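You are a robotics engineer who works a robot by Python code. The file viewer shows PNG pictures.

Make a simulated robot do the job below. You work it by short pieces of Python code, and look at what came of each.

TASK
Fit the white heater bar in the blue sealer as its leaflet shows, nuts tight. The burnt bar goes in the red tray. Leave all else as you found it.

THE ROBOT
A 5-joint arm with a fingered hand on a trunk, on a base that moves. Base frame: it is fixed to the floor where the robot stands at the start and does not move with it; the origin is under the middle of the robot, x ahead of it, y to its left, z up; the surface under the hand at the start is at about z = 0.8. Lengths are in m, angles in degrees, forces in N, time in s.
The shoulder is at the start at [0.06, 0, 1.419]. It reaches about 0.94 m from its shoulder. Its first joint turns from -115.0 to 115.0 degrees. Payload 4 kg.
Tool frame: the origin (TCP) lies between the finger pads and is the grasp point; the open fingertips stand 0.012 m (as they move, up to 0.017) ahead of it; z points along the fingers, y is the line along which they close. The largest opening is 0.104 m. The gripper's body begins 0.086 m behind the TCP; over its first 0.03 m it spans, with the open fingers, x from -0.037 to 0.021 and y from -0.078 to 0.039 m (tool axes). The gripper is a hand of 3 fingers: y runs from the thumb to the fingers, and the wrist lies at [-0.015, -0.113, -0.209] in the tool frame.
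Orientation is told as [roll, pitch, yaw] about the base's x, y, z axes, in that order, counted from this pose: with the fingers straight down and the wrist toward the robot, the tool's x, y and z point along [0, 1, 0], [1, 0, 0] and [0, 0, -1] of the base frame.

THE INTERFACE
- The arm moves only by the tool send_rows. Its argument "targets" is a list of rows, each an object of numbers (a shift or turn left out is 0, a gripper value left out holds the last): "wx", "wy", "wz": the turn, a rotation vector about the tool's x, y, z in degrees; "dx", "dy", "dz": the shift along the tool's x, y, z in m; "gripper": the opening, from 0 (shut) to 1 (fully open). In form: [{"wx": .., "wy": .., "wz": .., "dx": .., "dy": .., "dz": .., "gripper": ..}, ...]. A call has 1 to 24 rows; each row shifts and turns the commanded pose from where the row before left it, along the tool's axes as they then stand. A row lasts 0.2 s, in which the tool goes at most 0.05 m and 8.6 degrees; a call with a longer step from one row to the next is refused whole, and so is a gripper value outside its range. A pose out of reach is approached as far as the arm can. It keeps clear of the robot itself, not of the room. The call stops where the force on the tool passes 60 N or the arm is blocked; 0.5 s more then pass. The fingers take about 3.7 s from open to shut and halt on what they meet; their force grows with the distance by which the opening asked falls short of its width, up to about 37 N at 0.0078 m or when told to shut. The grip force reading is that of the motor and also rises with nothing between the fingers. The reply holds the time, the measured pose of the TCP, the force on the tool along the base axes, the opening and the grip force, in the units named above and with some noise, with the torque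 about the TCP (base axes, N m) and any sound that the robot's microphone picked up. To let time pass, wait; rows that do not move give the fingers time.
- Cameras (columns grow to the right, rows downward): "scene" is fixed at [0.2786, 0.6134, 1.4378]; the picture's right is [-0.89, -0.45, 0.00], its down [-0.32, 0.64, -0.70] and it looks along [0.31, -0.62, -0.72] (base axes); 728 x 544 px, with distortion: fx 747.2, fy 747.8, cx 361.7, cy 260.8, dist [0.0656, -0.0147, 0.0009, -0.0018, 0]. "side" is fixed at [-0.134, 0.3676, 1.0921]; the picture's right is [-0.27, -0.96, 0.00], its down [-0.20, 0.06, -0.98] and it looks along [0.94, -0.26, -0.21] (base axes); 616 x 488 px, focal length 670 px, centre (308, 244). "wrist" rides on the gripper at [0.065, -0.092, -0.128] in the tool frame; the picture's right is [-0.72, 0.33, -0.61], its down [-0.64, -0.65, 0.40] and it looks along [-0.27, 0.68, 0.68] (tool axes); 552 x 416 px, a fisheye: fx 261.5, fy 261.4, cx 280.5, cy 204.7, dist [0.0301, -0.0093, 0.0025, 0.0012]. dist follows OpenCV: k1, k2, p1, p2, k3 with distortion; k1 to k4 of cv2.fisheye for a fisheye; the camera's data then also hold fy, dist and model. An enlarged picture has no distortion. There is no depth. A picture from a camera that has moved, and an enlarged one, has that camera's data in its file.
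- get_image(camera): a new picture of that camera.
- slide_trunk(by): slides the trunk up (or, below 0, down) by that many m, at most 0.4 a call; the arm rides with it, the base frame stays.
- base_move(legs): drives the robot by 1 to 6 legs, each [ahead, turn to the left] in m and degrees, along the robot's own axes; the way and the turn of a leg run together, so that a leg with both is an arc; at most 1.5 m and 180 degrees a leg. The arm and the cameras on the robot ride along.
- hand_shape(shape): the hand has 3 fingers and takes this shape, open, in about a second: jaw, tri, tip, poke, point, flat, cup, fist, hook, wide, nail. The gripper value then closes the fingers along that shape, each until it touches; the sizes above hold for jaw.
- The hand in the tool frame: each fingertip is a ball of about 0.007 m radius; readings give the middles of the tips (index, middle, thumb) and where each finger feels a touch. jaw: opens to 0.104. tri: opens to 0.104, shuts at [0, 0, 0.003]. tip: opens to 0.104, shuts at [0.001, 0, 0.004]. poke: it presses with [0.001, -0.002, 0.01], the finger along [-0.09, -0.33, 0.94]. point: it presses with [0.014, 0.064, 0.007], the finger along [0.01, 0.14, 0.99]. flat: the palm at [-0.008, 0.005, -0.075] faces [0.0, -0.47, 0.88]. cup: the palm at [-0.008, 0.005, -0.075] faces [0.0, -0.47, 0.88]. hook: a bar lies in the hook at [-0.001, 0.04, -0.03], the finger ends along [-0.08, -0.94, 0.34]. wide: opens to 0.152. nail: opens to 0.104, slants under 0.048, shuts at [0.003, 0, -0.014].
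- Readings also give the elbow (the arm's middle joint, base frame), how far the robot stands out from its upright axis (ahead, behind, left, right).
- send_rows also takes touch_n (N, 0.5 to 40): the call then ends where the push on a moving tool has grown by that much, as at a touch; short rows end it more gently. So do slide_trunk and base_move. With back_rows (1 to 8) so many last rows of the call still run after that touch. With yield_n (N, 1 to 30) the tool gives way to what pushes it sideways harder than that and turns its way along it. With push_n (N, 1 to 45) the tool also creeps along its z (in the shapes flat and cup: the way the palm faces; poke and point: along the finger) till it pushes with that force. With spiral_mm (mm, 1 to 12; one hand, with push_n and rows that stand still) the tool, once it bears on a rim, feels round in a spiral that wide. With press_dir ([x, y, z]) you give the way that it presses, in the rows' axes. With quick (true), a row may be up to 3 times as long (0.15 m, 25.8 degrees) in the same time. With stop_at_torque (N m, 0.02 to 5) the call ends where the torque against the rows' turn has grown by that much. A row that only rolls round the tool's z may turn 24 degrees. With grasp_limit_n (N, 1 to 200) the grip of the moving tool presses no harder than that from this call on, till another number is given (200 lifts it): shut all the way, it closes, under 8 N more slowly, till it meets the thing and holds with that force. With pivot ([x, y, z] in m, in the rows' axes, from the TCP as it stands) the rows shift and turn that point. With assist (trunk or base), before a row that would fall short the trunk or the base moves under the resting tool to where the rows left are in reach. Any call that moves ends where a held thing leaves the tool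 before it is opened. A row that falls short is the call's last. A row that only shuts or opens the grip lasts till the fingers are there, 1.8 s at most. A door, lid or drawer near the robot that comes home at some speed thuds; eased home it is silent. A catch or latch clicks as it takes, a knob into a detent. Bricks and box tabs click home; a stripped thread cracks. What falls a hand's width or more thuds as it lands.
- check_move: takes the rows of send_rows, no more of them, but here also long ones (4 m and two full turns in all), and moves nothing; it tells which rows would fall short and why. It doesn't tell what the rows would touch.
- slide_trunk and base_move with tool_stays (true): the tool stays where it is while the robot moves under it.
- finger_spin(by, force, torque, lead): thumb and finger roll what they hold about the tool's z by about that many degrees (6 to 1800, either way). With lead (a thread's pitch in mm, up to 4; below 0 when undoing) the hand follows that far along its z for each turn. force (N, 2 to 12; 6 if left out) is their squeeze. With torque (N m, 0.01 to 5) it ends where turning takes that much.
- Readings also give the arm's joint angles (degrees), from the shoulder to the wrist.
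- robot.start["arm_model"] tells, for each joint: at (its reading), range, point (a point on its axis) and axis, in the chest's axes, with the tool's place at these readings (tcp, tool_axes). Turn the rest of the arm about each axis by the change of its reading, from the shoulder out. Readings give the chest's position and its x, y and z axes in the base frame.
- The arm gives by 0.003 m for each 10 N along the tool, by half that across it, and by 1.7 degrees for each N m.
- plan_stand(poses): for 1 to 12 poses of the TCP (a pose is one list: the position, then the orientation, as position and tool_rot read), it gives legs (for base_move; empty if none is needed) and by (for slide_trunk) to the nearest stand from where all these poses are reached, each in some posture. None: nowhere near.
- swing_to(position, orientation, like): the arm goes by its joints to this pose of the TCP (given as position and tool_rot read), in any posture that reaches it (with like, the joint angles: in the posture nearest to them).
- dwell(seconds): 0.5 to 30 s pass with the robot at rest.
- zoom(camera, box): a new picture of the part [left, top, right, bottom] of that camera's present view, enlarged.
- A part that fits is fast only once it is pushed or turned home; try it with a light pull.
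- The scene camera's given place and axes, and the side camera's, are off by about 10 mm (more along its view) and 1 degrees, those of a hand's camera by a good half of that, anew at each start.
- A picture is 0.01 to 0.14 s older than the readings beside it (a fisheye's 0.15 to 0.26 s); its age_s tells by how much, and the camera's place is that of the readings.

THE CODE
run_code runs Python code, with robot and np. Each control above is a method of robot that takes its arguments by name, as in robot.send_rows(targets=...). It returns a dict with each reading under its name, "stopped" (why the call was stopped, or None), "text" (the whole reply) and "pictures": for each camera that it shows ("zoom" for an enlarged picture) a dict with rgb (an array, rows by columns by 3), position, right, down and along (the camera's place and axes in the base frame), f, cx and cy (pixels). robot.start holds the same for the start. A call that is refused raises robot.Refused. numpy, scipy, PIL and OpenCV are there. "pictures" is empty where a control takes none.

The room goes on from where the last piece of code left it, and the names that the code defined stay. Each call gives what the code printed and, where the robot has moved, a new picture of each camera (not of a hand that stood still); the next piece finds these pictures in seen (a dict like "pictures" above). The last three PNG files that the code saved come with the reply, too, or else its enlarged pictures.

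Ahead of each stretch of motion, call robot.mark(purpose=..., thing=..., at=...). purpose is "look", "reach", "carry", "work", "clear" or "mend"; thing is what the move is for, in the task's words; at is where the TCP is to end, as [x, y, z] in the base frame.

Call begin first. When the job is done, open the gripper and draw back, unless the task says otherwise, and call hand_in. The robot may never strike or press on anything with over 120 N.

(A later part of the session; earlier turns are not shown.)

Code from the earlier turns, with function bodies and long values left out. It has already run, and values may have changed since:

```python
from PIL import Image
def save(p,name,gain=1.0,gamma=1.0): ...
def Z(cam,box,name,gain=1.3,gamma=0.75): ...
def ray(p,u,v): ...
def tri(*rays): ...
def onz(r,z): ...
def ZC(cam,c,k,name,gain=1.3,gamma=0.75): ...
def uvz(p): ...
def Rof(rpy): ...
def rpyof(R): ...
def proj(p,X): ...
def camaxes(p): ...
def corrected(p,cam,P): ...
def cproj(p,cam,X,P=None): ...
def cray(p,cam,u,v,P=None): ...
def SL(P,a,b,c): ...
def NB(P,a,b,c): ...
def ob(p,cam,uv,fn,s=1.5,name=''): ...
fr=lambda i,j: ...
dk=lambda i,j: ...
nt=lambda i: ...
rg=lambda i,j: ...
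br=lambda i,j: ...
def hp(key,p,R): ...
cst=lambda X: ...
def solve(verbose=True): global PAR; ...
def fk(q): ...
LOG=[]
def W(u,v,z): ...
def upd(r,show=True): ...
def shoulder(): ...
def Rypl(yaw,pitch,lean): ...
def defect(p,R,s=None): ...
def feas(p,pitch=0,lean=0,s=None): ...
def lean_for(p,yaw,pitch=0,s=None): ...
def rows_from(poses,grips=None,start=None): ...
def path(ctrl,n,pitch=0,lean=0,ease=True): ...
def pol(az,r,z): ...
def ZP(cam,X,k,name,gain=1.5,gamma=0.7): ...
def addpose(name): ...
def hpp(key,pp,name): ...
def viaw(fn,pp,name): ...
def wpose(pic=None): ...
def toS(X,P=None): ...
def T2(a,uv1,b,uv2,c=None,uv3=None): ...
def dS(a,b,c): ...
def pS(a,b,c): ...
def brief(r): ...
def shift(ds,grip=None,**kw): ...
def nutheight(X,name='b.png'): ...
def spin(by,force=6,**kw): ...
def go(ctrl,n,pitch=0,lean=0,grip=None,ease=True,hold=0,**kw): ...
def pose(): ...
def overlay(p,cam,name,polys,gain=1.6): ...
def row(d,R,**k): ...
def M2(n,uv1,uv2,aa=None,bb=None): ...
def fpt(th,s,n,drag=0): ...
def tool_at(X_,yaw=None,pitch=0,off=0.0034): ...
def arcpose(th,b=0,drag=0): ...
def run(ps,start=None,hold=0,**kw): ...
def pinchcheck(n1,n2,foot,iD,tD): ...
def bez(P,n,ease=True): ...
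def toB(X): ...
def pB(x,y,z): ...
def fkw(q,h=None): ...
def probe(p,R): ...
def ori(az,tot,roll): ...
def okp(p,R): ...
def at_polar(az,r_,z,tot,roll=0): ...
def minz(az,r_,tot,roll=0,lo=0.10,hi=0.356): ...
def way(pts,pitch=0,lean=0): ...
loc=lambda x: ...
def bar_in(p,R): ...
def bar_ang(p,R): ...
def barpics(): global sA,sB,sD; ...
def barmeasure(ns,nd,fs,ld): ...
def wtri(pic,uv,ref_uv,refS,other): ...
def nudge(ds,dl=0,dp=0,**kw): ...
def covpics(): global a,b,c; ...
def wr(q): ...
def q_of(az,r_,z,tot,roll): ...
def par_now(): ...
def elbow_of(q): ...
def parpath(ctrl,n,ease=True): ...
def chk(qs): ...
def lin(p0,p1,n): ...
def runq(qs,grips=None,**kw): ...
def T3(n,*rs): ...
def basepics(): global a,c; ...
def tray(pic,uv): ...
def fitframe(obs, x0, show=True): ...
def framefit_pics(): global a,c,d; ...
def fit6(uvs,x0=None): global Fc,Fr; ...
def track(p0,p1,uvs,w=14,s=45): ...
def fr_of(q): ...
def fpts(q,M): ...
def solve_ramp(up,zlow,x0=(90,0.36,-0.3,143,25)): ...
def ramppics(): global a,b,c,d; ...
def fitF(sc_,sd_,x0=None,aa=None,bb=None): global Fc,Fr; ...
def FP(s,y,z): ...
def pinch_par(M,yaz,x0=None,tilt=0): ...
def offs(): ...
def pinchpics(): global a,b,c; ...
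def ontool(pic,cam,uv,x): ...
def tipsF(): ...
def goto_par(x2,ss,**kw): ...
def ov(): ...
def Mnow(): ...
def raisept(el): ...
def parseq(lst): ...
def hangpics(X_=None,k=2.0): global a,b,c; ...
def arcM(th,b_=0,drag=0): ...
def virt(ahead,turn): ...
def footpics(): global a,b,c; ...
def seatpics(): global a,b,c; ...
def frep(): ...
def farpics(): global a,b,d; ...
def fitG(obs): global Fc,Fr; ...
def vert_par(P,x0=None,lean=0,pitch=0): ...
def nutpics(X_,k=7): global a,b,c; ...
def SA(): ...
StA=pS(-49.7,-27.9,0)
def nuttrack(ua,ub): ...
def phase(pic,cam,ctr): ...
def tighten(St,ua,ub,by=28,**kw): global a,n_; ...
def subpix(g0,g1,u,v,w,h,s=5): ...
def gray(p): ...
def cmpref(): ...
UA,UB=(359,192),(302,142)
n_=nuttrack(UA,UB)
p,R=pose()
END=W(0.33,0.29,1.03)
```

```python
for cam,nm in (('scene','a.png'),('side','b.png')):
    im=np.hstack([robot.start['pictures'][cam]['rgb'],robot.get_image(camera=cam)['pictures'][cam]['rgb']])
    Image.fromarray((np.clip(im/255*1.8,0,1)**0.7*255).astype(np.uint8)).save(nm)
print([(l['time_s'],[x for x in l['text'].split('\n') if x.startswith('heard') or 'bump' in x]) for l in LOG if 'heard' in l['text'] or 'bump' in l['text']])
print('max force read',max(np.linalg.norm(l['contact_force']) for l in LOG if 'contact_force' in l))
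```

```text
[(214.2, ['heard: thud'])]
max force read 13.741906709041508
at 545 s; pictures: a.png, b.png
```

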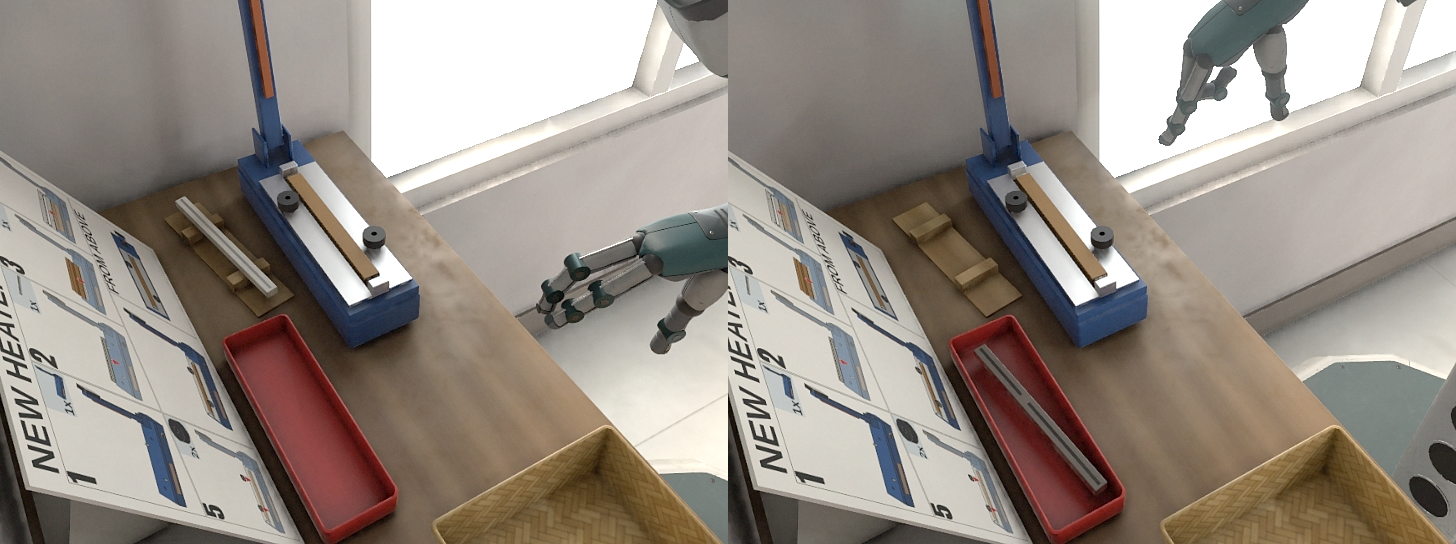

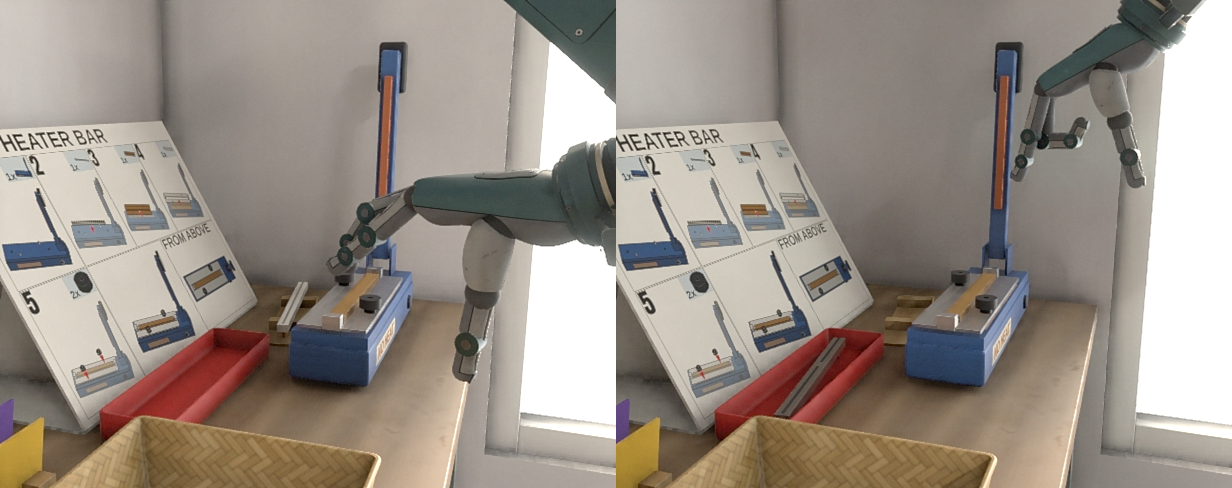

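Request:
hand_in()

```text
Handed in.
```

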